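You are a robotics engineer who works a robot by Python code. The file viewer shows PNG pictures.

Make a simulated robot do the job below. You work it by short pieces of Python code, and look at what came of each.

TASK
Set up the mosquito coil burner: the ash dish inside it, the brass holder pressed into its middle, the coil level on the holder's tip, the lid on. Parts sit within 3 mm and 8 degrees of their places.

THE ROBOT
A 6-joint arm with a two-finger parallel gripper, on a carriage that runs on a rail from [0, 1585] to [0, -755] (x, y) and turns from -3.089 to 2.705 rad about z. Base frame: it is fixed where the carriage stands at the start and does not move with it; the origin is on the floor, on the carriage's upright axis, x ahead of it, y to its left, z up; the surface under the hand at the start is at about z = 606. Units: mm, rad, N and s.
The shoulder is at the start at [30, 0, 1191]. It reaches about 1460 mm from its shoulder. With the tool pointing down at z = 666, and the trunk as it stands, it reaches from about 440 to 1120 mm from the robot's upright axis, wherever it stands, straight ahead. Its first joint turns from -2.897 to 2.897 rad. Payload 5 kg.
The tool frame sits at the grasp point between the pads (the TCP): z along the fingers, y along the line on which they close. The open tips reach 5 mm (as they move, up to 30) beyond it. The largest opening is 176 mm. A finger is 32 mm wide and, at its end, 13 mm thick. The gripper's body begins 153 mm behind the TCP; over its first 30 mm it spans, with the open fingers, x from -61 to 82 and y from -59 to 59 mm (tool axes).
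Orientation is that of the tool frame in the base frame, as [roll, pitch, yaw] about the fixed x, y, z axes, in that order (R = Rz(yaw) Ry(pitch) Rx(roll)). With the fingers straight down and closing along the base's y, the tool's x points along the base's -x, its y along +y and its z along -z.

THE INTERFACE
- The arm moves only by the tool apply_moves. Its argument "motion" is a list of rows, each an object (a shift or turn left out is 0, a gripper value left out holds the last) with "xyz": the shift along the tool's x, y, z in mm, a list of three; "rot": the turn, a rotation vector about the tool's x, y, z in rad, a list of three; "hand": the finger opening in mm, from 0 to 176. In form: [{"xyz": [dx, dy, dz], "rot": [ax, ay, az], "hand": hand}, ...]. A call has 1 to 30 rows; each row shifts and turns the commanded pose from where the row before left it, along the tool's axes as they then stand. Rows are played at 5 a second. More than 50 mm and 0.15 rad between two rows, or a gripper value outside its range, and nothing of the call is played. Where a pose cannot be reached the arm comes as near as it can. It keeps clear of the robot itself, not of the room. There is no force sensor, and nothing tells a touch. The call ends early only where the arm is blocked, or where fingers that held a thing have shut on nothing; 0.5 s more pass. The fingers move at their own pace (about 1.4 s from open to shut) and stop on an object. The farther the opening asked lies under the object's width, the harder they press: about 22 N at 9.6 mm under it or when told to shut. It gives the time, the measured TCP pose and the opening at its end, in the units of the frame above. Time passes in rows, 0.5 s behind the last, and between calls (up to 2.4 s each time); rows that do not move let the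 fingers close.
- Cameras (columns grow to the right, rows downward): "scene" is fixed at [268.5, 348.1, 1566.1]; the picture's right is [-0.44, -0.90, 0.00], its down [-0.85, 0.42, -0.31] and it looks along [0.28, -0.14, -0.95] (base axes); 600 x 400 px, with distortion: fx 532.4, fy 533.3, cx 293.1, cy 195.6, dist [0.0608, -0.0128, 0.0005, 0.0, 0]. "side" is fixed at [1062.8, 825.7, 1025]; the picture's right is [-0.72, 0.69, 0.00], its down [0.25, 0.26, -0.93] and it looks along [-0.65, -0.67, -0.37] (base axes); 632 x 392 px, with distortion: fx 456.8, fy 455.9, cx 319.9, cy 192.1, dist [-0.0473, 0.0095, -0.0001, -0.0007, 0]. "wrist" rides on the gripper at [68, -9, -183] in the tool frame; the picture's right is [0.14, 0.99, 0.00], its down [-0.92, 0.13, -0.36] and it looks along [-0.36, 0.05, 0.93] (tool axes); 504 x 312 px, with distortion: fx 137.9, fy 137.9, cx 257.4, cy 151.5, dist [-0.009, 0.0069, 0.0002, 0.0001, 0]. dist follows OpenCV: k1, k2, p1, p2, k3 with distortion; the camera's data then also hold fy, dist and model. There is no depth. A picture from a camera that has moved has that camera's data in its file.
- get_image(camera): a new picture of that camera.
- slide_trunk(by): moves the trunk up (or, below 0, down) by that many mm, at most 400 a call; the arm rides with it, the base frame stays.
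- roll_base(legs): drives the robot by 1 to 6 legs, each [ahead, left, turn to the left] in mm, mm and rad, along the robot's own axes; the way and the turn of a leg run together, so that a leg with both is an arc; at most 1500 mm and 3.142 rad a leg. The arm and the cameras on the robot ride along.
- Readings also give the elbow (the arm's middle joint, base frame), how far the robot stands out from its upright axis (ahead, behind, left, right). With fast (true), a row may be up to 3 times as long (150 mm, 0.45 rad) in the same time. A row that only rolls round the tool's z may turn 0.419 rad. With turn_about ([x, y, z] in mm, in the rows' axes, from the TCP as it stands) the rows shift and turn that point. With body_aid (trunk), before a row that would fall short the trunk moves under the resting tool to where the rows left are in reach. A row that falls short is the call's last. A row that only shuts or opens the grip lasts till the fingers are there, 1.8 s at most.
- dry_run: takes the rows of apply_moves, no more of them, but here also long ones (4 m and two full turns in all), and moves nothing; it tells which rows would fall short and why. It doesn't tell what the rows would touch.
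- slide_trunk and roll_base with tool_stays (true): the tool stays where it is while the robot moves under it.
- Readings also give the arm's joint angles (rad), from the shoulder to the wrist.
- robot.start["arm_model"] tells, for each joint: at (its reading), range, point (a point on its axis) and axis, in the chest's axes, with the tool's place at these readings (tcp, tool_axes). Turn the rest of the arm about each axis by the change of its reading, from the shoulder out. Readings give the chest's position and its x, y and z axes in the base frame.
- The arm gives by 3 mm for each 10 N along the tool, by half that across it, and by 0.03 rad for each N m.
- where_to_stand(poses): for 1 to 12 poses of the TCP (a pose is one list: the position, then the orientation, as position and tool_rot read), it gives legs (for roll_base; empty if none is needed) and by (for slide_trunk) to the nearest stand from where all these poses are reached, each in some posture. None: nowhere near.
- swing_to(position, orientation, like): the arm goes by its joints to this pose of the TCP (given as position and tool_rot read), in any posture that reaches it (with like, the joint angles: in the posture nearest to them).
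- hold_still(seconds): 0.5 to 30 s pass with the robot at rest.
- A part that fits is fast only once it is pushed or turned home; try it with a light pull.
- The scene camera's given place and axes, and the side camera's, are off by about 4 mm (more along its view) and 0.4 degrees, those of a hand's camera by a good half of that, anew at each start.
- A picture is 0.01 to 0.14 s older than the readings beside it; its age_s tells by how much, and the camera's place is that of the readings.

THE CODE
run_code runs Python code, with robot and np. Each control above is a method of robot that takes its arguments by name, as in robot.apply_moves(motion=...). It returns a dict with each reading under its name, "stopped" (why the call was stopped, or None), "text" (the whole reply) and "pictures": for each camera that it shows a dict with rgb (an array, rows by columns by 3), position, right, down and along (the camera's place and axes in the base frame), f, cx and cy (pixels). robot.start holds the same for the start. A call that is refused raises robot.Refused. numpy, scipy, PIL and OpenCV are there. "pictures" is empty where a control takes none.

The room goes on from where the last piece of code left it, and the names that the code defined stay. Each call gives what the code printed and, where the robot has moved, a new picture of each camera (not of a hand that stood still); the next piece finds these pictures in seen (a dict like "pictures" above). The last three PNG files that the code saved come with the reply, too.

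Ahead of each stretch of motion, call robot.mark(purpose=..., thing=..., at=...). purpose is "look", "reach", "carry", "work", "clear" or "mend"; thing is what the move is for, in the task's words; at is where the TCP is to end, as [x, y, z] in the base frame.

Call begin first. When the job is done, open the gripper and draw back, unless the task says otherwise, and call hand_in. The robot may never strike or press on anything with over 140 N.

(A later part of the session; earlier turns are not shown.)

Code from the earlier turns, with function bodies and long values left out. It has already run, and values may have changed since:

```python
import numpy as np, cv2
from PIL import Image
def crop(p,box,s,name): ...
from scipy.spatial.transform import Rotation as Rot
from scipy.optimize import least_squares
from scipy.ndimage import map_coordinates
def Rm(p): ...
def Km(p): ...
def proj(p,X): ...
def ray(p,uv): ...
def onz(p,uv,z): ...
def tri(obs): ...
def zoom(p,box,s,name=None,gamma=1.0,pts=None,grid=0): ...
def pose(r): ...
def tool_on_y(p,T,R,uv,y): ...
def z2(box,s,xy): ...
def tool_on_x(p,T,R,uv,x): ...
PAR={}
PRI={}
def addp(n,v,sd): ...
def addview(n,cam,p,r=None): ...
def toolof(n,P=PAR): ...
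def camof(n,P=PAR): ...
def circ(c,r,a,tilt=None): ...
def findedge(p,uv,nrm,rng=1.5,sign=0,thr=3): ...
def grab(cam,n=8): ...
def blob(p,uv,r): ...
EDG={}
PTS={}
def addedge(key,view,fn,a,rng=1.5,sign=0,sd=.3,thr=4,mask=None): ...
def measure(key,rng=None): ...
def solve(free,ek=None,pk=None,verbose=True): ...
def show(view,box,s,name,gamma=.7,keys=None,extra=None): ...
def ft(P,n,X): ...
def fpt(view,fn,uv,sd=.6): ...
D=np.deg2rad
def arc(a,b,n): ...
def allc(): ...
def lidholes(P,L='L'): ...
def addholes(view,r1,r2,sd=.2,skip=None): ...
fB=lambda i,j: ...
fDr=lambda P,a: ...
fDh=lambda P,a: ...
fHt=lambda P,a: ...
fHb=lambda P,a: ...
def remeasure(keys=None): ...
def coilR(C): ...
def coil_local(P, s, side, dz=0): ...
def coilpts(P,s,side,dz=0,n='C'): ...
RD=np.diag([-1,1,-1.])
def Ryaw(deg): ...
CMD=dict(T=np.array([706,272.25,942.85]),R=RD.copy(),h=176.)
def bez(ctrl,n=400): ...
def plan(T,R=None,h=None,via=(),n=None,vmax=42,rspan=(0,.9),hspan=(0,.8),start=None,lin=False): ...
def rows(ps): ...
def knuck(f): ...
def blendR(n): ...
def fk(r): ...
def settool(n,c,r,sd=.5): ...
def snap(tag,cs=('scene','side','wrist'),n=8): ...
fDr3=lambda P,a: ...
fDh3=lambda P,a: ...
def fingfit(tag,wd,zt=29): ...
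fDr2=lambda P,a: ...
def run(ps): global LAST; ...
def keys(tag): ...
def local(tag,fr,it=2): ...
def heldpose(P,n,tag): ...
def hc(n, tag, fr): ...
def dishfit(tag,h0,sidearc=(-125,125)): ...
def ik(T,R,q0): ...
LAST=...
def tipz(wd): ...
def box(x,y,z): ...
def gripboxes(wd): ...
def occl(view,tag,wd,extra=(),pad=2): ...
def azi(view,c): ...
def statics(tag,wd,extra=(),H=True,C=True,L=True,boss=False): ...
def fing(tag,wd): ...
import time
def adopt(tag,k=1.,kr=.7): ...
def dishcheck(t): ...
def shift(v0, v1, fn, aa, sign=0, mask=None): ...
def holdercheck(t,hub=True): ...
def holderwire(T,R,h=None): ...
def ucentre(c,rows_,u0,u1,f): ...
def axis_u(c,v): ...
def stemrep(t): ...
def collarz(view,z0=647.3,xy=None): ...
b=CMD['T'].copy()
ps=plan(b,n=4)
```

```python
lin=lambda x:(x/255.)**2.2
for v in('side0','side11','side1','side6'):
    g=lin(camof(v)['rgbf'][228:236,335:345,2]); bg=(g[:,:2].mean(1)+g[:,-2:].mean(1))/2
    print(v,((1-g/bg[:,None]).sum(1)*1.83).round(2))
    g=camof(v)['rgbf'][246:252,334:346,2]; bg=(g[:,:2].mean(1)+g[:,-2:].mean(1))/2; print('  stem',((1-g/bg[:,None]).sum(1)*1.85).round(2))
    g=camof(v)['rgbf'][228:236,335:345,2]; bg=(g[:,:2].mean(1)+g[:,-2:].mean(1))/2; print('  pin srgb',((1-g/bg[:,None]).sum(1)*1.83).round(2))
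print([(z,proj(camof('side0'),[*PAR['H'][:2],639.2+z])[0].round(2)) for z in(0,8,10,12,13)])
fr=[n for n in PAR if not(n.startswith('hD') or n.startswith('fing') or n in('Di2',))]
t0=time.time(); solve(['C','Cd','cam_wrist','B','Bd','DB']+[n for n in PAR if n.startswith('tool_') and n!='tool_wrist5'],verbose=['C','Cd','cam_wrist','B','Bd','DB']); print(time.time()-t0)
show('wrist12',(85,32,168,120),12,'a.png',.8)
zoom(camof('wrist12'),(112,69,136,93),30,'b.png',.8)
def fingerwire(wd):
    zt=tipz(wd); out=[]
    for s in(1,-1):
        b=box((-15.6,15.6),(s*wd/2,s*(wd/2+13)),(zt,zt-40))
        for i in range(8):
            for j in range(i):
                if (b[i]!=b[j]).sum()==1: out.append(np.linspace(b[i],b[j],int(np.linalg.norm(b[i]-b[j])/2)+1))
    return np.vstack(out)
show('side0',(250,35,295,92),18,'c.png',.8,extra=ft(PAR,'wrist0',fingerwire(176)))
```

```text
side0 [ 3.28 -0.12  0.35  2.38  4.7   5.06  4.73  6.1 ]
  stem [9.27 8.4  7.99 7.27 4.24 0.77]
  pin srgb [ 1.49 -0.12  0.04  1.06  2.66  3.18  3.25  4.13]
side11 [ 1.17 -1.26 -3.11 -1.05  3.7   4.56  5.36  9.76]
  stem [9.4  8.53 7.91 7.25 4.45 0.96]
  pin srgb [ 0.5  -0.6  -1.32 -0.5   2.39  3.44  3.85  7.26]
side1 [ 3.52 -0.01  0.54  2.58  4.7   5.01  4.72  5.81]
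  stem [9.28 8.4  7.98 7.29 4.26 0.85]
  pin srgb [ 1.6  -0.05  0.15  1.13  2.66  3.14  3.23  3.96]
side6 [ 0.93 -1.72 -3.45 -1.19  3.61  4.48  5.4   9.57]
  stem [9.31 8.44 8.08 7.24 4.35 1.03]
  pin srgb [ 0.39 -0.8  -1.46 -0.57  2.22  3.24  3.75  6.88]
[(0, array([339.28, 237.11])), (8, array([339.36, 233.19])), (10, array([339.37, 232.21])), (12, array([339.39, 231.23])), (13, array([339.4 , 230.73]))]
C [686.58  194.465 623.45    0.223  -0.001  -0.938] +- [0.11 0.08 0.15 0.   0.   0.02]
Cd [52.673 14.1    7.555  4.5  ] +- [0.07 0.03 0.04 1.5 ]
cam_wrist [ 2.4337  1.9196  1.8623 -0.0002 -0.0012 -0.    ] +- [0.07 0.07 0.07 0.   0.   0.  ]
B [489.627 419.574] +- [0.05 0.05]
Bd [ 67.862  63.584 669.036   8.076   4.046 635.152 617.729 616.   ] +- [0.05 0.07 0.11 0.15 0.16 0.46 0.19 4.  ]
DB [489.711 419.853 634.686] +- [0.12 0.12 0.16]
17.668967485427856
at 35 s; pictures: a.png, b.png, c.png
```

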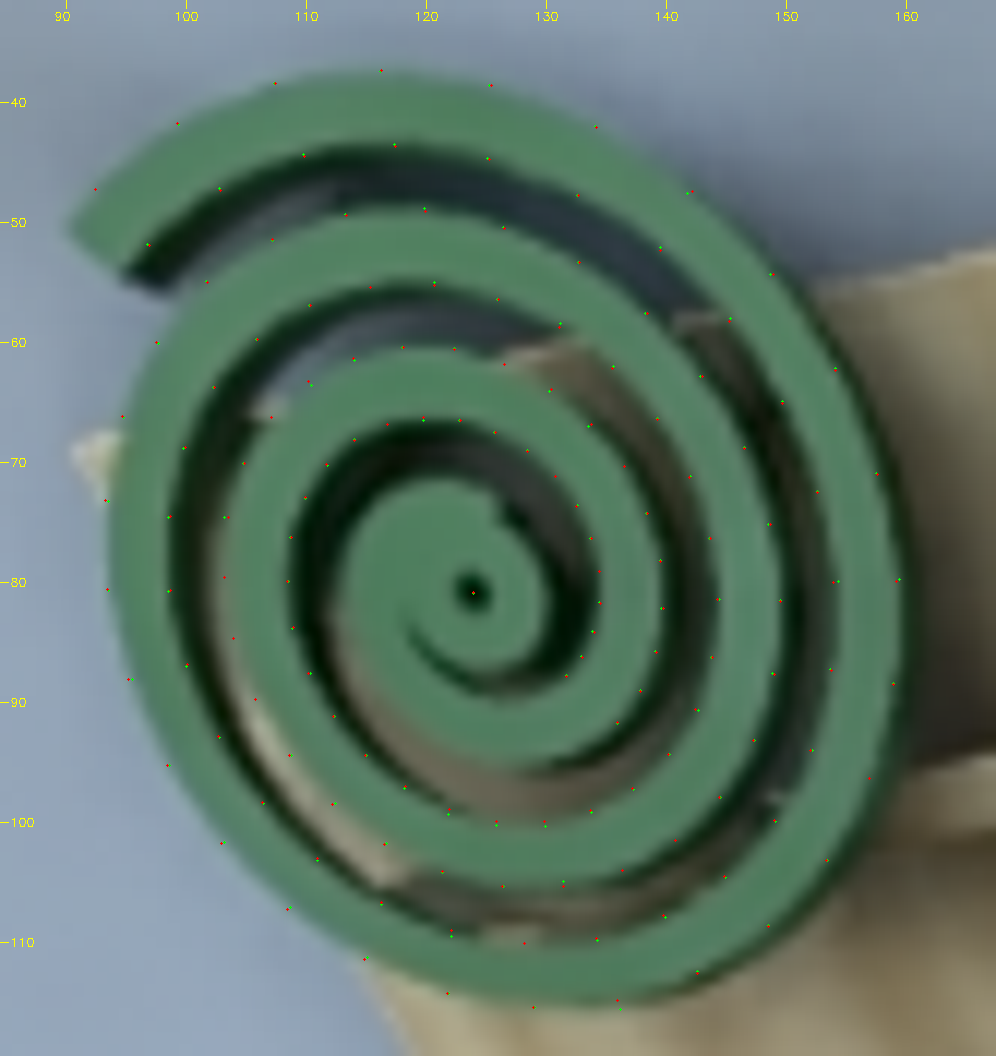

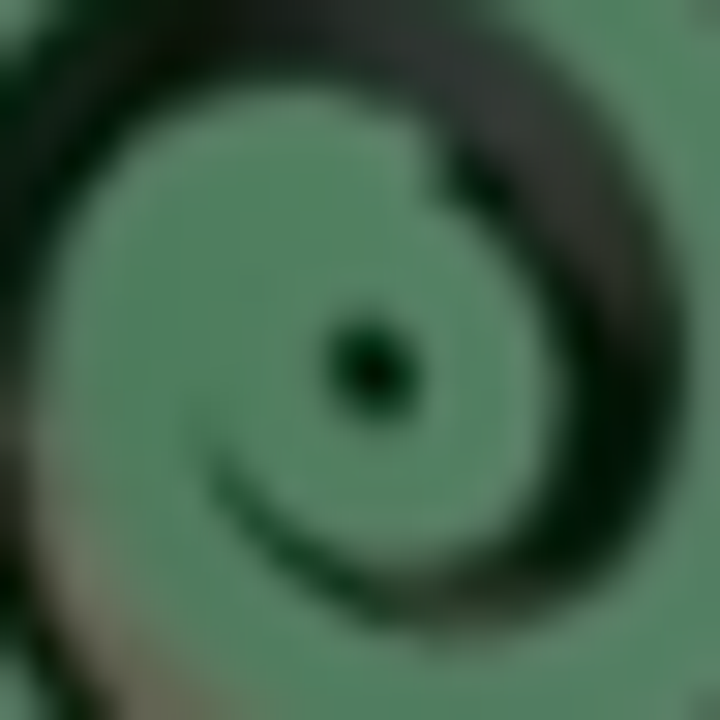

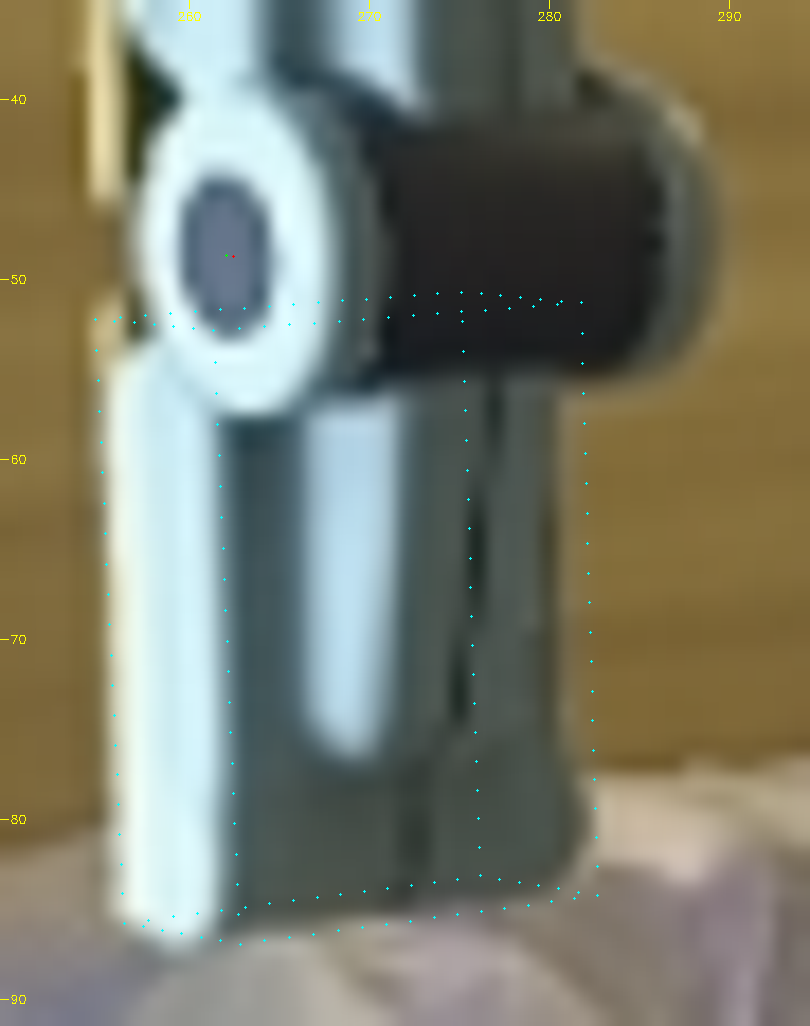

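```python
def rect(view,tag,x,wd,sgn,s=16,gam=.8):
    c=camof(view); yy,tt=np.meshgrid(np.arange(-4,32,1/s),np.arange(48,-6,-1/s))
    X=ft(PAR,'wrist'+tag,np.c_[np.full(yy.size,x),sgn*(wd/2+yy.ravel()),tipz(wd)-tt.ravel()]); U=proj(c,X)
    im=np.stack([map_coordinates(c['rgbf'][:,:,k],[U[:,1],U[:,0]],order=3).reshape(yy.shape) for k in range(3)],-1)
    im=(255*(np.clip(im,0,255)/255)**gam).astype(np.uint8).copy()
    for y in(0,5,10,13,15,20,25):
        for t in range(0,48,5): cv2.circle(im,(int((y+4)*s),int((48-t)*s)),2,(255,0,0) if y!=13 else (0,255,0),-1)
    return im
Image.fromarray(np.hstack([rect('side13','13',0,21.2,-1),rect('side13','13',-15.6,21.2,-1)])).save('a.png')
Image.fromarray(np.hstack([rect('side6','6',0,25.1,-1),rect('side6','6',0,25.1,1)])).save('b.png')
# eye size by integrated darkness, coil thickness from its outer wall
for v in('wrist11','wrist12','wrist9','wrist16','wrist7','scene0','wrist3'):
    c=camof(v); g=np.arange(-6.5,6.51,.1); xx,yy=np.meshgrid(g,g); rr=np.hypot(xx,yy)
    U=proj(c,np.c_[xx.ravel(),yy.ravel(),0*xx.ravel()]@coilR(PAR['C']).T+PAR['C'][:3])
    out=[]
    for f in(lambda x:x,lin):
        I=map_coordinates(f(c['rgbf'][:,:,1]),[U[:,1],U[:,0]],order=1).reshape(xx.shape); bg=np.median(I[(rr>5)&(rr<6)])
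        dk=f(np.array(.25*np.median(map_coordinates(c['rgbf'][:,:,1],[U[:,1],U[:,0]],order=1))))
        out.append(np.sqrt(((bg-I)*(rr<5.5)).sum()*.01/(bg-dk)/np.pi))
    print(v,'eye r',np.round(out,2))
addedge(('Cb','side0'),'side0',lambda P,a:coilpts(P,a,1,1),np.r_[np.linspace(4.9,6.0,12),np.linspace(3.15,3.6,5)],rng=1.2)
addedge(('Cb','wrist12'),'wrist12',lambda P,a:coilpts(P,a,1,1),np.linspace(2.,4.,20),rng=1.2,sd=.5)
addedge(('Cb','scene0'),'scene0',lambda P,a:coilpts(P,a,1,1),np.linspace(1.5,3.6,20),rng=1.,sd=.5)
PTS[('Cend','wrist12')]=dict(view='wrist12',fn=lambda P:coilpts(P,np.zeros(1),0),m=z2((85,32),12,[(93,251)]),sd=.25)
for v,uv in(('wrist12',(72,453)),): PTS[('c2',v)]=dict(view=v,fn=lambda P:P['p_c2'],m=z2((85,32),12,[(66,448)]),sd=.4)
solve(['C','Cd','p_c2'])
Rc=coilR(PAR['C']); nrm=Rc[:,2]
for nm,X in(('rail edge',[650,222.3,624.4]),('board edge',[700,168.5,611.8])): print(nm,'below top plane',(PAR['C'][:3]-X)@nrm)
print(PAR['p_r2b'],PAR['p_r1b'],PAR['p_r1a'],coilpts(PAR,np.linspace(0,1.5,30),1,1)[:,2].min())
```

```text
wrist11 eye r [2.26 2.5 ]
wrist12 eye r [2.29 2.5 ]
wrist9 eye r [2.06 2.4 ]
wrist16 eye r [0.77 0.78]
wrist7 eye r [2.19 2.51]
scene0 eye r [2.25 2.58]
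wrist3 eye r [1.91 2.26]
C [686.572 194.471 623.459   0.223  -0.001  -0.936] +- [0.06 0.04 0.06 0.   0.   0.01]
Cd [52.662 14.096  7.549  4.558] +- [0.06 0.03 0.04 0.22]
p_c2 [734.369 169.539 612.476] +- [0.66 0.51 0.81]
rail edge below top plane 5.212725740127322
board edge below top plane 5.633483768976352
[595.39559838 226.12942502 624.32556726] [595.10858189 271.7599252  624.60917484] [714.02529218 271.74820152 625.14397803] 606.837716984489
at 35 s; pictures: a.png, b.png
```

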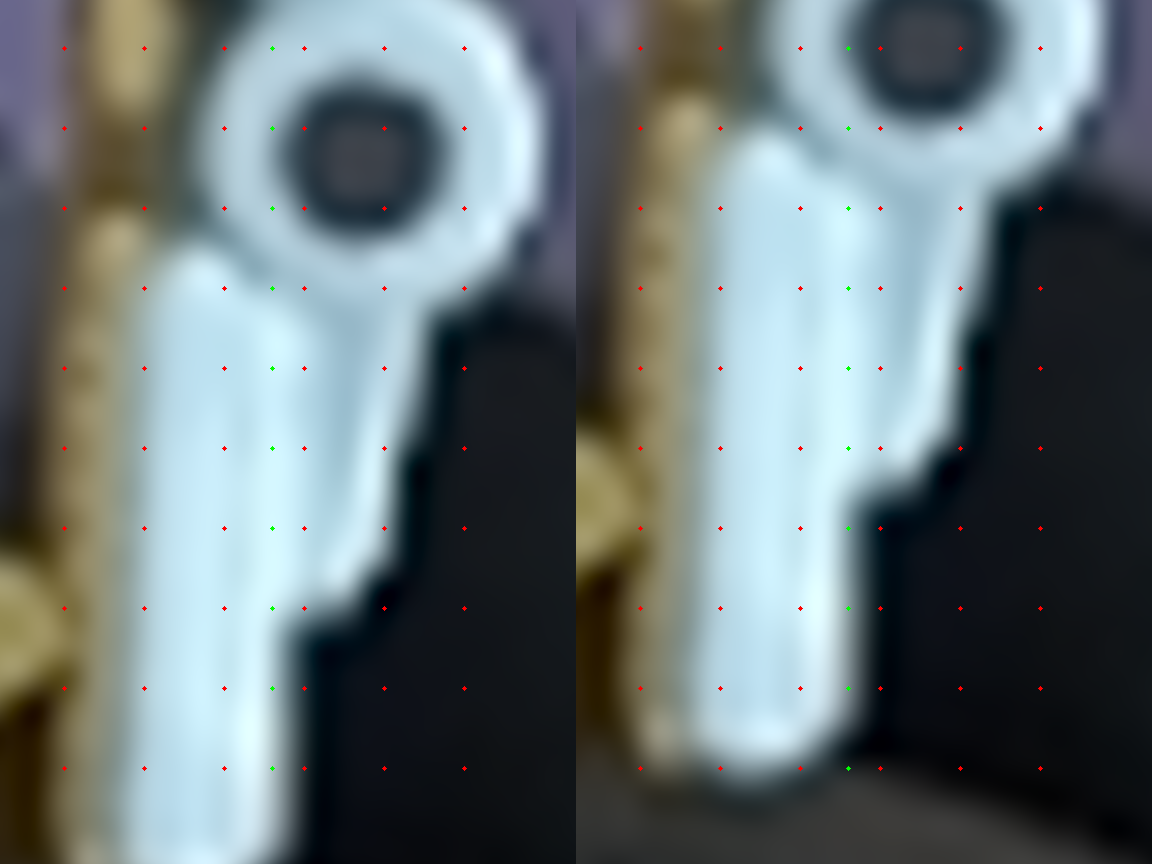

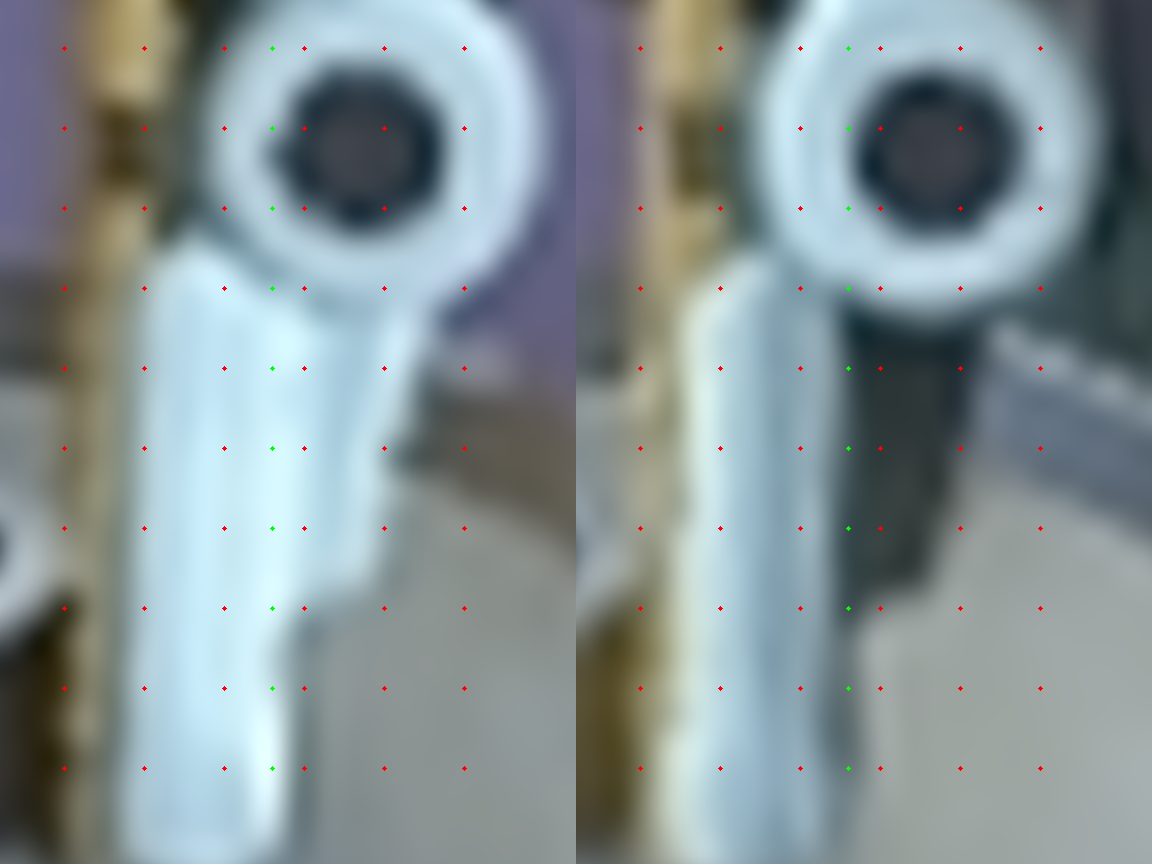

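```python
def fingerpts(kind):
    # (x, y out from pad, t up from tip)
    P_=[]
    hw=15.7 if kind=='V' else 16
    xs=np.linspace(-hw,hw,33)
    if kind=='V': prof=[(8+4.8*np.cos(q),4.8+4.8*np.sin(q)) for q in np.linspace(-np.pi/2,0,8)]+[(12.7+.015*t,t) for t in np.arange(5,38,1.)]+[(0,0),(4,0)]
    else: prof=[(13+.02*t,t) for t in np.arange(0,38,1.)]+[(0,0),(4,0),(8,0)]
    prof+=[(0,t) for t in range(1,12)]
    P_+=[(x,y,t) for x in xs for y,t in prof]
    P_+=[(x,y,t) for x in(-hw,hw) for y in(3,6,9) for t in range(1,14)]
    P_+=[(x,18.5+(t-12.5)*.2,t) for x in np.linspace(-6,6,5) for t in np.arange(12.5,38,.5)]
    P_+=[(x,18+11*np.cos(q),45.7+11*np.sin(q)) for x in np.linspace(-17.3,17.3,9) for q in np.linspace(-np.pi/2,np.pi/2,13)]
    return np.array(P_)
FP={k:fingerpts(k) for k in 'VX'}
def grip(phi,delta,c,p):
    # tool pose in the coil's frame (origin: eye top centre; x to the outer end). A = -y finger
    d=PAR['Cd']; ro=lambda s:d[0]+d[2]/2-d[1]*s/(2*np.pi)+.05
    rA,rB=ro(2*np.pi-delta),ro(np.pi-delta); wd=rA+rB
    ya=-np.array([np.cos(delta),np.sin(delta),0]); za=np.array([0,0,-1.]); xa=np.cross(ya,za)
    R=np.c_[xa,ya,za]@Rot.from_euler('y',phi).as_matrix()
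    corner=-c*xa+ya*(rB-rA)/2+[0,0,-d[3]-p]
    return corner-R@[-15.7,0,tipz(wd)],R,wd
def fpts(kind,wd,s): F=FP[kind]; return np.c_[F[:,0],s*(wd/2+F[:,1]),tipz(wd)-F[:,2]]
def engage(phi,delta,c,p,th,kind,Rw=63.6):
    T,R,wd=grip(phi,delta,c,p); xa=np.cross(R[:,1],[0,0,-1.]); Q=Rot.from_rotvec(-th*xa).as_matrix(); out=[]
    for s in(-1,1):
        X=(fpts(kind,wd,s)@R.T+T+[0,0,PAR['Cd'][3]])@Q.T; bad=np.hypot(X[:,0],X[:,1])>Rw
        out.append(X[bad,2].min()-10)
    return np.round(out,1)
def endclear(phi,delta,c,p):
    T,R,wd=grip(phi,delta,c,p); X=fpts('X',wd+4,-1)@R.T+T; k=(X[:,2]<0)&(X[:,0]>48); return X[k,1].min()
T,R,wd=grip(D(30),.2,3,1.5); print(R.round(2),wd)
for phi in(20,25,30,35,40):
    for c in(2,4):
        for p in(1,):
            delta=next(d for d in np.arange(.05,.5,.01) if endclear(D(phi),d,c,p)>2)
            print(phi,c,p,round(delta,2),' | '.join(f"th{th} V{engage(D(phi),delta,c,p,D(th),'V')} X{engage(D(phi),delta,c,p,D(th),'X')[1]}" for th in(0,2,3,4)))
```

```text
[[ 0.17 -0.98  0.1 ]
 [-0.85 -0.2  -0.49]
 [ 0.5   0.   -0.87]] 92.72709245367943
20 2 1 0.28 th0 V[11.9 -2.7] X-7.0 | th2 V[ 6.  -0.2] X-4.5 | th3 V[4.9 1.2] X-3.0 | th4 V[3.3 2.4] X-1.6
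20 4 1 0.24 th0 V[14.4 -1.9] X-6.0 | th2 V[8.3 0.6] X-3.4 | th3 V[5.9 2. ] X-2.0 | th4 V[3.8 3.4] X-0.6
25 2 1 0.22 th0 V[14.4 -0.7] X-5.6 | th2 V[9.  2.3] X-2.6 | th3 V[6.7 3.8] X-1.1 | th4 V[5.  5.3] X0.4
25 4 1 0.18 th0 V[14.4  0.2] X-4.4 | th2 V[9.  3.1] X-1.3 | th3 V[7.  4.6] X0.2 | th4 V[5.  6.1] X1.7
30 2 1 0.17 th0 V[14.2  1.2] X-3.7 | th2 V[9.4 4.8] X-1.0 | th3 V[7.  6.4] X1.1 | th4 V[5.  7.9] X2.7
30 4 1 0.13 th0 V[13.8  2. ] X-2.5 | th2 V[9.  6.3] X1.0 | th3 V[7.  7.8] X2.6 | th4 V[5.  9.4] X4.2
35 2 1 0.14 th0 V[13.4  2.1] X-2.0 | th2 V[8.7 7.2] X1.3 | th3 V[6.8 8.4] X3.6 | th4 V[4.9 9.5] X5.2
35 4 1 0.1 th0 V[12.6  0.5] X-3.0 | th2 V[8.3 5.1] X1.7 | th3 V[6.4 8.4] X4.4 | th4 V[4.9 9.5] X7.5
40 2 1 0.12 th0 V[12.1  0.5] X-2.8 | th2 V[8. 5.] X1.7 | th3 V[6.1 7.6] X4.3 | th4 V[4.6 9.5] X7.7
40 4 1 0.08 th0 V[11.7 -1. ] X-3.5 | th2 V[7.6 2.7] X0.2 | th3 V[5.7 5.3] X2.8 | th4 V[4.3 7.9] X5.4
at 35 s; pictures: none, as the robot has not moved
```

```python
GP=(D(30),.16,3.5,1.2)
Tg_c,Rg_c,WD=grip(*GP); Rc=coilR(PAR['C'])
Tg=PAR['C'][:3]+Rc@Tg_c; Rg=Rc@Rg_c; print(Tg,Rg.round(3),WD,endclear(*GP),[ (th,engage(*GP,D(th),'V'),engage(*GP,D(th),'X')) for th in(3,3.5,4)])
def boxdist(X,lo,hi):
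    d=np.maximum(np.array(lo)-X,X-np.array(hi)); return (np.linalg.norm(np.maximum(d,0),axis=1)+np.minimum(d.max(1),0)).min().round(1)
def clear_env(T,R,wd):
    for s,nm in((-1,'A'),(1,'B')):
        X=fpts('X',wd,s)@R.T+T
        print(wd,nm,'rail',boxdist(X,[594,222.8,600],[715,229.4,624.6]),'board',boxdist(X,[400,168.8,590],[734.4,499,612.4]),'table',(X[:,2].min()-606.5).round(1))
for wd in(WD,WD+5,WD+10): clear_env(Tg,Rg,wd)
print(LAST['joint angles'])
BASE=np.array([0.,193.])
def RtiltYaw(T,al,be,psi):
    az=np.arctan2(T[1]-BASE[1],T[0]-BASE[0]); Z=Rot.from_euler('z',az)
    return (Z*Rot.from_euler('y',al)*Rot.from_euler('x',be)*Rot.from_euler('z',psi-az)).as_matrix()@RD
def decomp(T,R):
    az=np.arctan2(T[1]-BASE[1],T[0]-BASE[0]); al,be,ps_=(Rot.from_euler('z',-az)*Rot.from_matrix(R@RD)).as_euler('YXZ'); return np.array([al,be,ps_+az])
sm=lambda t:(lambda u:u*u*(3-2*u))(np.clip(t,0,1))
def plan2(T,R,h,via,n,spans,hspan,start=None):
    s0=start or CMD; ps=plan(T,R,h,via,n,hspan=hspan,start=s0); e0=decomp(s0['T'],s0['R']); e1=decomp(T,R)
    for i,p in enumerate(ps):
        t=(i+1)/n; p['R']=RtiltYaw(p['T'],*[e0[k]+(e1[k]-e0[k])*sm((t-spans[k][0])/(spans[k][1]-spans[k][0])) for k in range(3)])
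    return ps
def report(ps,q=None):
    q=LAST['joint angles'] if q is None else q
    for p in ps:
        q=ik(p['T']-[*BASE,0],p['R'],q); X=np.vstack([fpts('X',max(p['h'],20),s) for s in(1,-1)])@p['R'].T+p['T']
        rr=np.hypot(*(X[:,:2]-PAR['B']).T); dw=np.hypot(np.maximum(abs(rr-65.8)-2.2,0),np.maximum(X[:,2]-669,0)).min()
        print(p['T'].round(0),round(p['h']),q[[0,1,3,4,5,6]].round(2),'wall',dw.round(1),'zmin',X[:,2].min().round(0))
Tpre=Tg+Rc[:,2]*14
rel=plan([*CMD['T'][:2],664.8],n=1); rel.append(dict(rel[-1],h=36))
s0=rel[-1]['T']
ps=plan2(Tpre,Rg,WD+10,[s0+[0,0,90],s0+[0,0,110],Tpre+[0,0,110],Tpre+[5,0,55]],18,[(.2,.85),(.55,.95),(.15,.85)],(.25,.75),start=rel[-1])
print(decomp(Tg,Rg)); report(ps); print(robot.dry_run(motion=rows(rel+ps+plan(Tg,start=ps[-1],n=2)))['text'])
```

```text
[686.37329463 193.58820197 649.25380144] [[-0.607 -0.714 -0.35 ]
 [-0.713  0.683 -0.156]
 [ 0.35   0.155 -0.924]] 92.54762058979286 3.193343681557701 [(3, array([6.8, 7.1]), array([6.8, 1.9])), (3.5, array([5.8, 7.8]), array([5.8, 2.5])), (4, array([4.8, 8.9]), array([4.8, 3.5]))]
92.54762058979286 A rail 52.6 board -0.4 table 3.2
92.54762058979286 B rail 2.6 board 13.6 table 19.5
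97.54762058979286 A rail 54.5 board 1.2 table 3.4
97.54762058979286 B rail 4.3 board 14.6 table 20.5
102.54762058979286 A rail 56.5 board 2.8 table 3.7
102.54762058979286 B rail 6.1 board 15.7 table 21.6
[-0.463, 1.068, 0.0, 2.334, 0.012, -0.258, -0.162]
[ 0.36200589 -0.15662098  0.80678921]
[490. 420. 668.] 36 [-0.46  1.06  2.34 -0.   -0.26 -0.15] wall 17.4 zmin 638.0
[490. 420. 679.] 36 [-0.46  1.04  2.34 -0.   -0.25 -0.15] wall 24.0 zmin 649.0
[490. 419. 695.] 36 [-0.46  1.01  2.36 -0.   -0.23 -0.15] wall 27.1 zmin 665.0
[494. 415. 715.] 36 [-0.45  0.97  2.36 -0.   -0.2  -0.17] wall 27.9 zmin 685.0
[505. 403. 735.] 40 [-0.42  0.94  2.36 -0.   -0.14 -0.21] wall 35.7 zmin 704.0
[522. 383. 747.] 47 [-0.37  0.91  2.33 -0.01 -0.06 -0.26] wall 47.4 zmin 716.0
[542. 360. 753.] 54 [-0.31  0.9   2.28  0.04  0.03 -0.39] wall 55.0 zmin 721.0
[563. 335. 756.] 62 [-0.26  0.91  2.22  0.01  0.13 -0.44] wall 58.1 zmin 723.0
[585. 309. 756.] 69 [-0.21  0.92  2.16  0.01  0.23 -0.51] wall 66.1 zmin 721.0
[608. 284. 752.] 77 [-0.16  0.94  2.08  0.    0.33 -0.58] wall 82.3 zmin 716.0
[629. 259. 747.] 84 [-0.11  0.96  2.   -0.02  0.43 -0.62] wall 102.0 zmin 709.0
[649. 236. 738.] 91 [-0.08  1.    1.93 -0.06  0.51 -0.64] wall 122.0 zmin 699.0
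[666. 217. 727.] 99 [-0.07  1.03  1.85 -0.1   0.58 -0.65] wall 139.7 zmin 687.0
[679. 201. 711.] 103 [-0.05  1.07  1.79 -0.14  0.63 -0.64] wall 154.2 zmin 671.0
[686. 193. 693.] 103 [-0.05  1.11  1.76 -0.18  0.65 -0.61] wall 160.9 zmin 653.0
[687. 191. 677.] 103 [-0.06  1.13  1.74 -0.21  0.65 -0.58] wall 158.9 zmin 638.0
[687. 190. 667.] 103 [-0.06  1.15  1.74 -0.22  0.64 -0.57] wall 156.8 zmin 627.0
[686. 190. 663.] 103 [-0.06  1.15  1.73 -0.23  0.64 -0.56] wall 156.1 zmin 624.0
every row is in reach
at 35 s; pictures: scene, wrist, side
```

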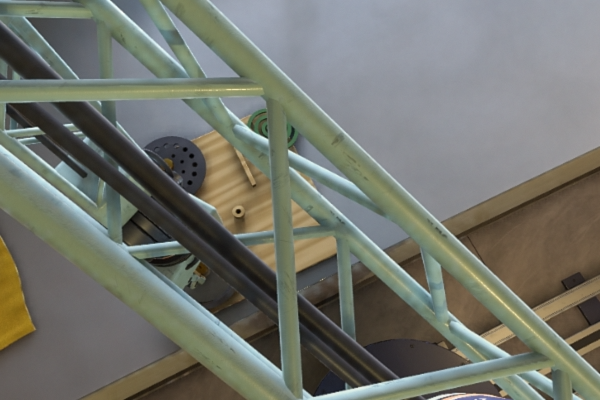

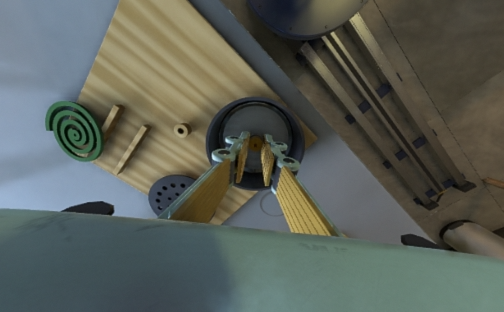

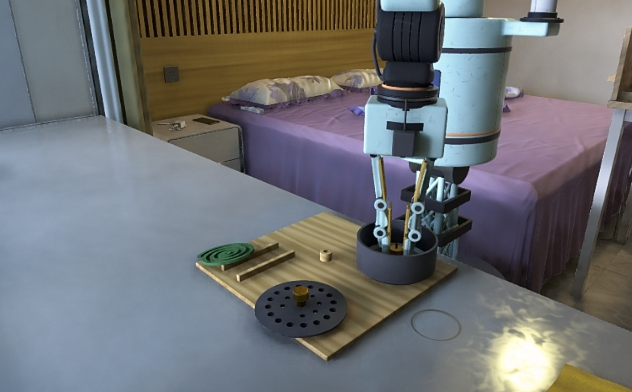

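```python
GP=(D(30),.15,2.8,.8)
Tg_c,Rg_c,WD=grip(*GP); Tg=PAR['C'][:3]+Rc@Tg_c; Rg=Rc@Rg_c; print(endclear(*GP),engage(*GP,D(3.5),'V'),engage(*GP,D(3.5),'X')); clear_env(Tg,Rg,WD)
robot.mark(purpose='clear',thing='brass holder',at=[489.8,420,665])
r=run(rel); snap('18')
if r['width']>33:
    robot.mark(purpose='reach',thing='coil',at=Tg.round(1).tolist())
    Tpre=Tg+Rc[:,2]*13; s0=CMD['T'].copy()
    ps=plan2(Tpre,Rg,WD+9,[s0+[0,0,80],s0+[0,0,95],Tpre+[0,0,90],Tpre+[5,0,45]],18,[(.2,.85),(.55,.95),(.15,.85)],(.25,.75))
    r=run(ps); snap('19'); print(r['joint angles'])
    settool('wrist19',CMD,LAST,1); PRI['tool_wrist19'][1][3:]=.003
    ex=np.vstack([ft(PAR,'wrist19',fingerwire(r['width'])),coilpts(PAR,np.linspace(0,12,100),1)])
    show('wrist19',(190,100,320,205),8,'a.png',extra=ex); show('side19',(180,195,285,280),10,'b.png',extra=ex)
```

```text
2.008801071031553 [6.2 8.1] [6.2 2.9]
92.50275262382121 A rail 53.4 board 0.5 table 3.4
92.50275262382121 B rail 2.8 board 13.9 table 19.8
t 35.5 stopped None pos [489.6 419.5 664. ] err [-0.14 -0.57 -0.8 ] roterr [-0.0041 -0.0004  0.0007] w 36.0
t 39.6 stopped None pos [686.8 190.5 663.6] err [0.88 0.36 1.38] roterr [-0.0066  0.0008  0.0005] w 101.2
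[-0.068, 1.154, 0.0, 1.728, -0.225, 0.651, -0.552]
at 40 s; pictures: scene, wrist, side, a.png, b.png
```

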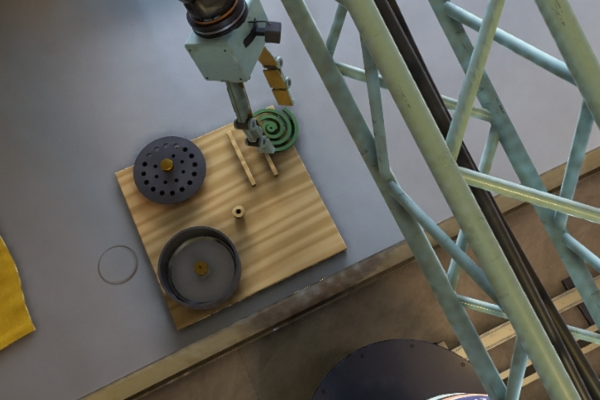

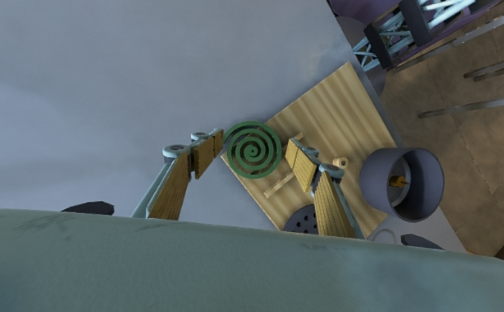

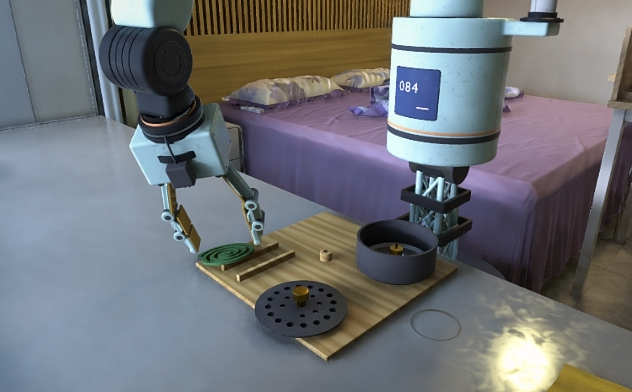

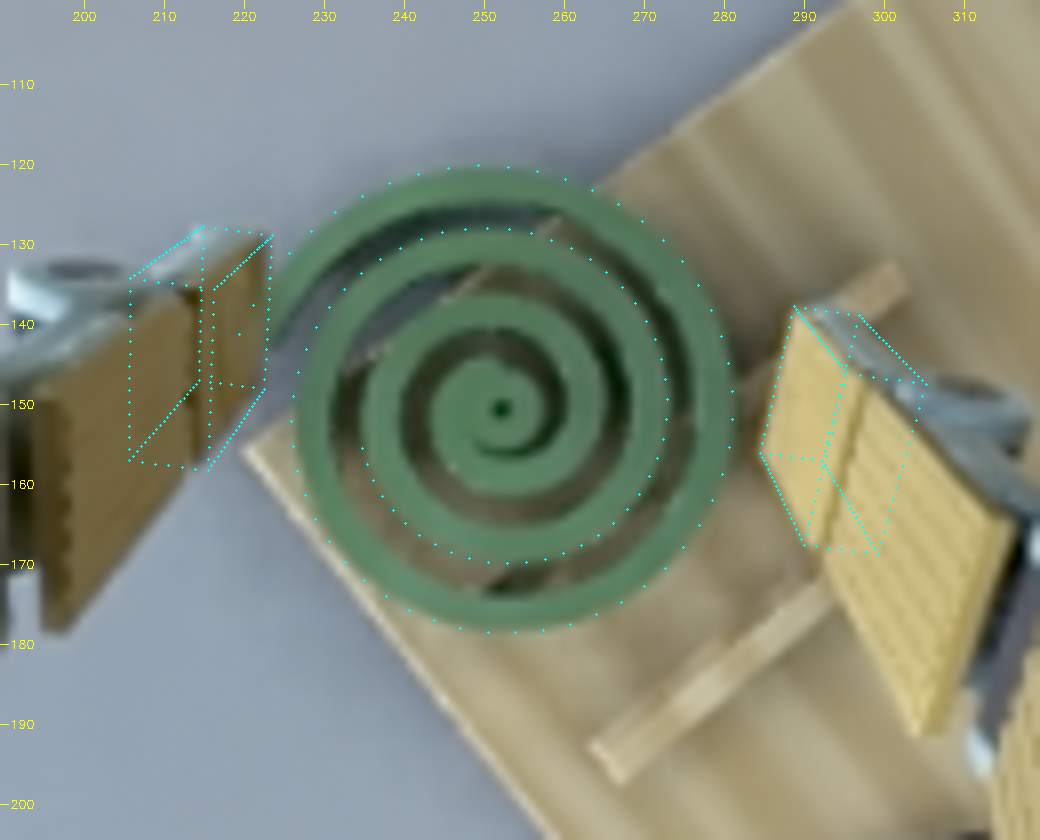

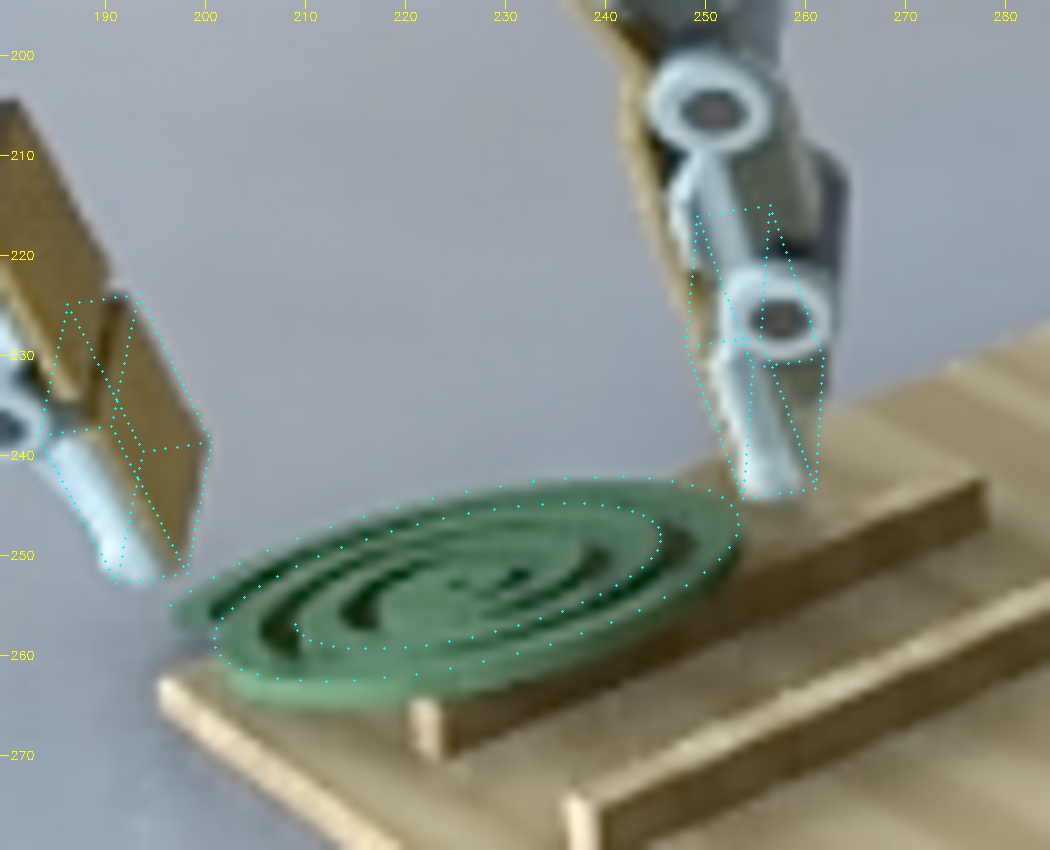

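```python
def fing(tag,wd,side=True):
    n=fingfit(tag,wd,tipz(wd)); PRI[n][1][8]=.15; PRI[n][0][5:7]=PAR['fing1'][5:7]+tipz(wd)-tipz(48); PRI[n][1][5:7]=.4 if wd<60 else 1; PRI[n][0][7]+=1.2; PAR[n]=PRI[n][0].copy()
    if wd>60:
        del PTS[('kn','side'+tag)]
        kk=lambda f:np.array([[-f[4],-f[3],f[5]],[-f[4],f[3],f[5]],[-f[4],-f[7],f[6]],[-f[4],f[7],f[6]]])+[0,f[8],0]
        for i in range(4):
            def f(P,a,i=i):
                rr=P['kr'][i//2]; return ft(P,'wrist'+tag,kk(P[n])[i]+np.c_[0*a,rr*np.cos(-a),rr*np.sin(-a)])
            addedge(('kn',i,'side'+tag),'side'+tag,f,arc(0,360,12),rng=1.3,sd=.3,sign=1)
    return n
fing('19',101.3); statics('19',101.3,H=False)
m=occl('wrist19','19',101.3,pad=1); sa2=np.linspace(.1,2*np.pi*2.6,160)
for q in(1,-1): addedge(('C',q,'wrist19'),'wrist19',lambda P,a,q=q:coilpts(P,a,q),sa2,rng=1.,sd=.45,mask=m)
PTS[('c2','wrist19')]=dict(view='wrist19',fn=lambda P:P['p_c2'],m=z2((190,100),8,[(239,451)]),sd=.3)
local('19',['tool_wrist19','fing19'])
fing('18',36); statics('18',36,H=False); PRI['tool_wrist18'][1][:3]=1; local('18',['tool_wrist18','fing18'])
addp('H2',[*PAR['B'],647.3],2)
fH2t=lambda P,a:circ(P['H2'],P['Hd'][0],a); fH2b=lambda P,a:circ(P['H2']-[0,0,12.1],P['Hd'][0],a)
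addedge(('H2','wrist18'),'wrist18',fH2t,arc(-60,130,20),sd=.25); addedge(('H2','side19'),'side19',fH2t,np.r_[arc(-60,130,14),arc(150,190,3),arc(245,290,3)],sd=.3)
addedge(('H2','scene19'),'scene19',fH2t,arc(-70,110,12),sd=.25); addedge(('H2b','scene19'),'scene19',fH2b,arc(115,285,12),sd=.35)
solve(['C','Cd','cam_wrist','cam_side','cam_scene','B','Bd','H2','p_c2','fing19','fing18','L','H','Di','Di3']+[n for n in PAR if n.startswith('tool_') and n!='tool_wrist5'],verbose=['C','Cd','cam_wrist','B','Bd','H2','p_c2','fing19','tool_wrist19'])
T,R=toolof('wrist19'); print(T-CMD['T'],Rot.from_matrix(R@CMD['R'].T).as_rotvec(), 'tip',PAR['fing19'][5]+45.7,PAR['fing19'][6]+95.7,tipz(101.3))
hw=lambda: np.vstack([fH2t(PAR,arc(0,360,30)),fH2b(PAR,arc(0,360,30)),circ(PAR['H2']+[0,0,11.7],1.9,arc(0,360,8)),circ(PAR['H2'],1.9,arc(0,360,8))])
show('wrist19',(380,165,420,200),22,'a.png',.6,extra=hw()); show('side19',(380,232,412,260),26,'b.png',.6,extra=hw()); show('wrist18',(235,122,275,158),22,'c.png',.6,extra=hw())
```

```text
tool_wrist19 [ 0.2452 -0.1866  0.0657 -0.0029  0.0021 -0.0015] +- [0.09 0.08 0.18 0.   0.   0.  ]
fing19 [ 50.65   15.6    25.627  68.813  17.332 -19.243 -69.341  69.952  -0.009] +- [1.   0.1  3.   0.13 0.07 0.25 0.2  0.13 0.08]
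tool [686.43 190.21 662.9 ] -cmd [0.51 0.07 0.68] [-0.0055  0.0024 -0.0011]
tool_wrist18 [ 0.2322 -0.0883 -0.2512 -0.0018 -0.0011 -0.0007] +- [0.1  0.09 0.16 0.   0.   0.  ]
fing18 [ 18.     15.6    29.942  35.878  17.203 -15.697 -65.796  37.207  -0.031] +- [1.   0.1  3.   0.11 0.07 0.2  0.18 0.1  0.07]
tool [490.15 419.92 664.08] -cmd [ 0.4  -0.15 -0.72] [-0.0033 -0.0017 -0.0002]
C [686.559 194.546 623.473   0.222  -0.001  -0.936] +- [0.13 0.12 0.15 0.   0.   0.01]
Cd [52.615 14.083  7.56   4.472] +- [0.06 0.03 0.04 0.24]
cam_wrist [ 2.4559  1.8987  1.8275 -0.0001 -0.0011  0.0003] +- [0.07 0.06 0.07 0.   0.   0.  ]
B [489.564 419.519] +- [0.08 0.08]
Bd [ 67.867  63.597 668.933   8.071   4.042 635.191 617.679 616.   ] +- [0.05 0.08 0.13 0.15 0.16 0.48 0.21 4.  ]
H2 [489.714 419.52  647.184] +- [0.14 0.13 0.18]
p_c2 [734.913 169.395 612.003] +- [0.43 0.39 0.57]
fing19 [ 50.65   15.6    25.627  68.791  17.344 -19.362 -69.385  69.944  -0.008] +- [1.   0.1  3.   0.14 0.08 0.27 0.22 0.14 0.09]
tool_wrist19 [ 0.1865 -0.1272  0.0631 -0.0028  0.0013 -0.0015] +- [0.16 0.16 0.22 0.   0.   0.  ]
[0.45446606 0.12998031 0.6817275 ] [-0.00535757  0.001511   -0.00104671] tip 26.337856849167057 26.314593067765728 25.6265522749827
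at 40 s; pictures: a.png, b.png, c.png
```

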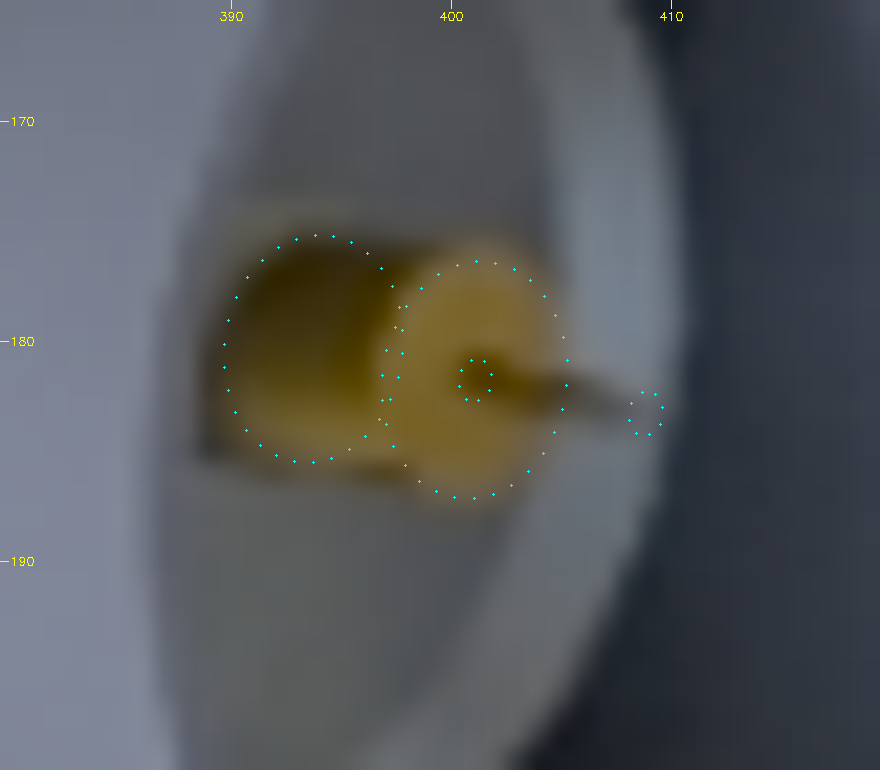

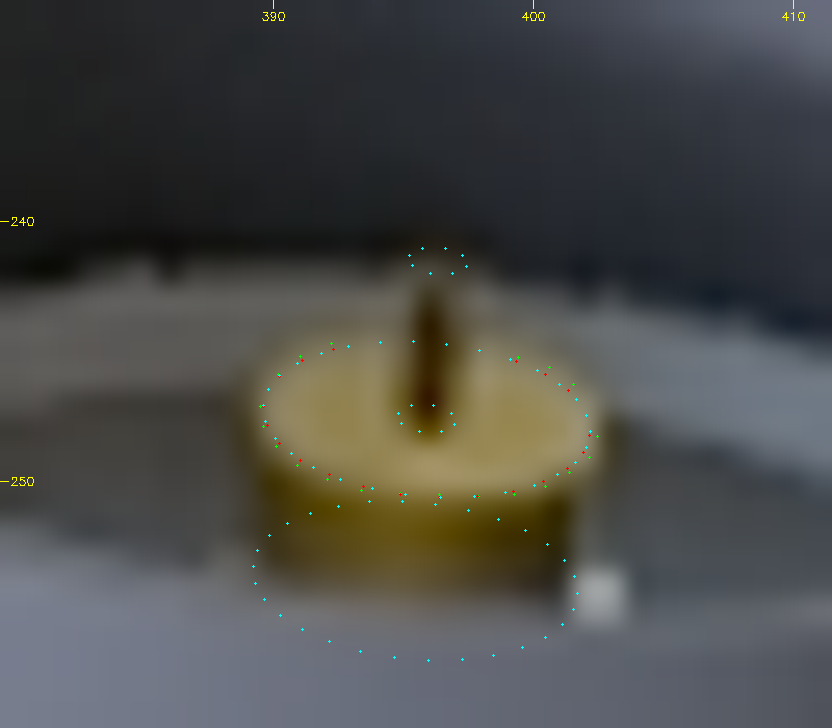

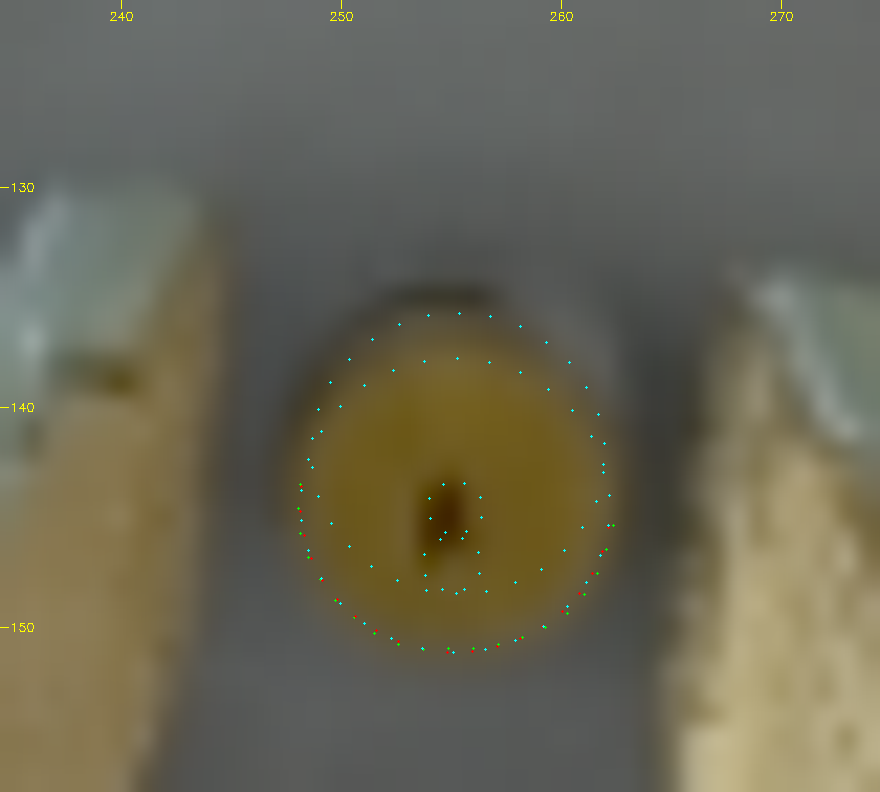

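```python
dat=np.array([(15,28.25),(21.7,28.9),(25.1,29.15),(36,29.85),(48,30),(101.3,26.4),(176,4.7)])
tf=least_squares(lambda x:x[2]-(x[0]-np.sqrt(x[0]**2-(dat[:,0]/2+19.1-x[1])**2))-dat[:,1],[100,42,30]); print(tf.x,tf.fun.round(2))
def tipz(wd,x=tf.x.copy()): return x[2]-(x[0]-np.sqrt(x[0]**2-(wd/2+19.1-x[1])**2))
Rc=coilR(PAR['C']); GP=(D(30),.155,3.0,1.0)
Tg_c,Rg_c,WD=grip(*GP); Tg=PAR['C'][:3]+Rc@Tg_c; Rg=Rc@Rg_c; print(tipz(WD),WD,endclear(*GP),engage(*GP,D(3.5),'V'),engage(*GP,D(3.5),'X')); clear_env(Tg,Rg,WD)
adopt('19',1,.9)
r=run(plan(Tg,Rg,WD+5,n=4)); snap('20')
def coilview(t,wd,H=False):
    settool('wrist'+t,CMD,LAST,1); PRI['tool_wrist'+t][1][3:]=.003
    fing(t,wd); statics(t,wd,H=False); local(t,['tool_wrist'+t,'fing'+t])
coilview('20',r['width'])
T,R=toolof('wrist20'); print('off in coil-plane tool axes',((Rc@Rg_c@Rot.from_euler('y',-GP[0]).as_matrix()).T@(T-Tg)).round(2))
ex=np.vstack([ft(PAR,'wrist20',fingerwire(r['width']))])
show('wrist20',(200,110,310,195),9,'a.png',extra=ex,keys=[]); show('side20',(180,220,275,280),11,'b.png',extra=ex); show('scene20',(240,90,310,165),12,'c.png',extra=ex)
```

```text
[90.29422667 44.36266328 30.05293062] [ 0.04 -0.    0.   -0.09  0.04  0.01 -0.  ]
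27.58472988901494 92.46034950372206 2.431893393327298 [6.  7.9] [6.  2.7]
92.46034950372206 A rail 53.0 board 0.1 table 3.4
92.46034950372206 B rail 2.7 board 13.8 table 19.7
t 40.6 stopped None pos [686.8 193.1 651.3] err [ 0.52 -0.28  1.16] roterr [0.0003 0.002  0.004 ] w 97.7
tool_wrist20 [-0.2727 -0.5589 -0.2173  0.0006  0.0006  0.0009] +- [0.1  0.1  0.19 0.   0.   0.  ]
fing20 [ 48.85   15.6    26.918  66.989  17.277 -19.012 -69.027  68.167  -0.03 ] +- [1.   0.1  3.   0.14 0.08 0.27 0.22 0.14 0.08]
tool [686.28 192.76 650.21] -cmd [-0.   -0.62  0.07] [0.0008 0.001  0.0025]
off in coil-plane tool axes [ 0.42 -0.41 -0.21]
at 41 s; pictures: scene, wrist, side, a.png, b.png, c.png
```

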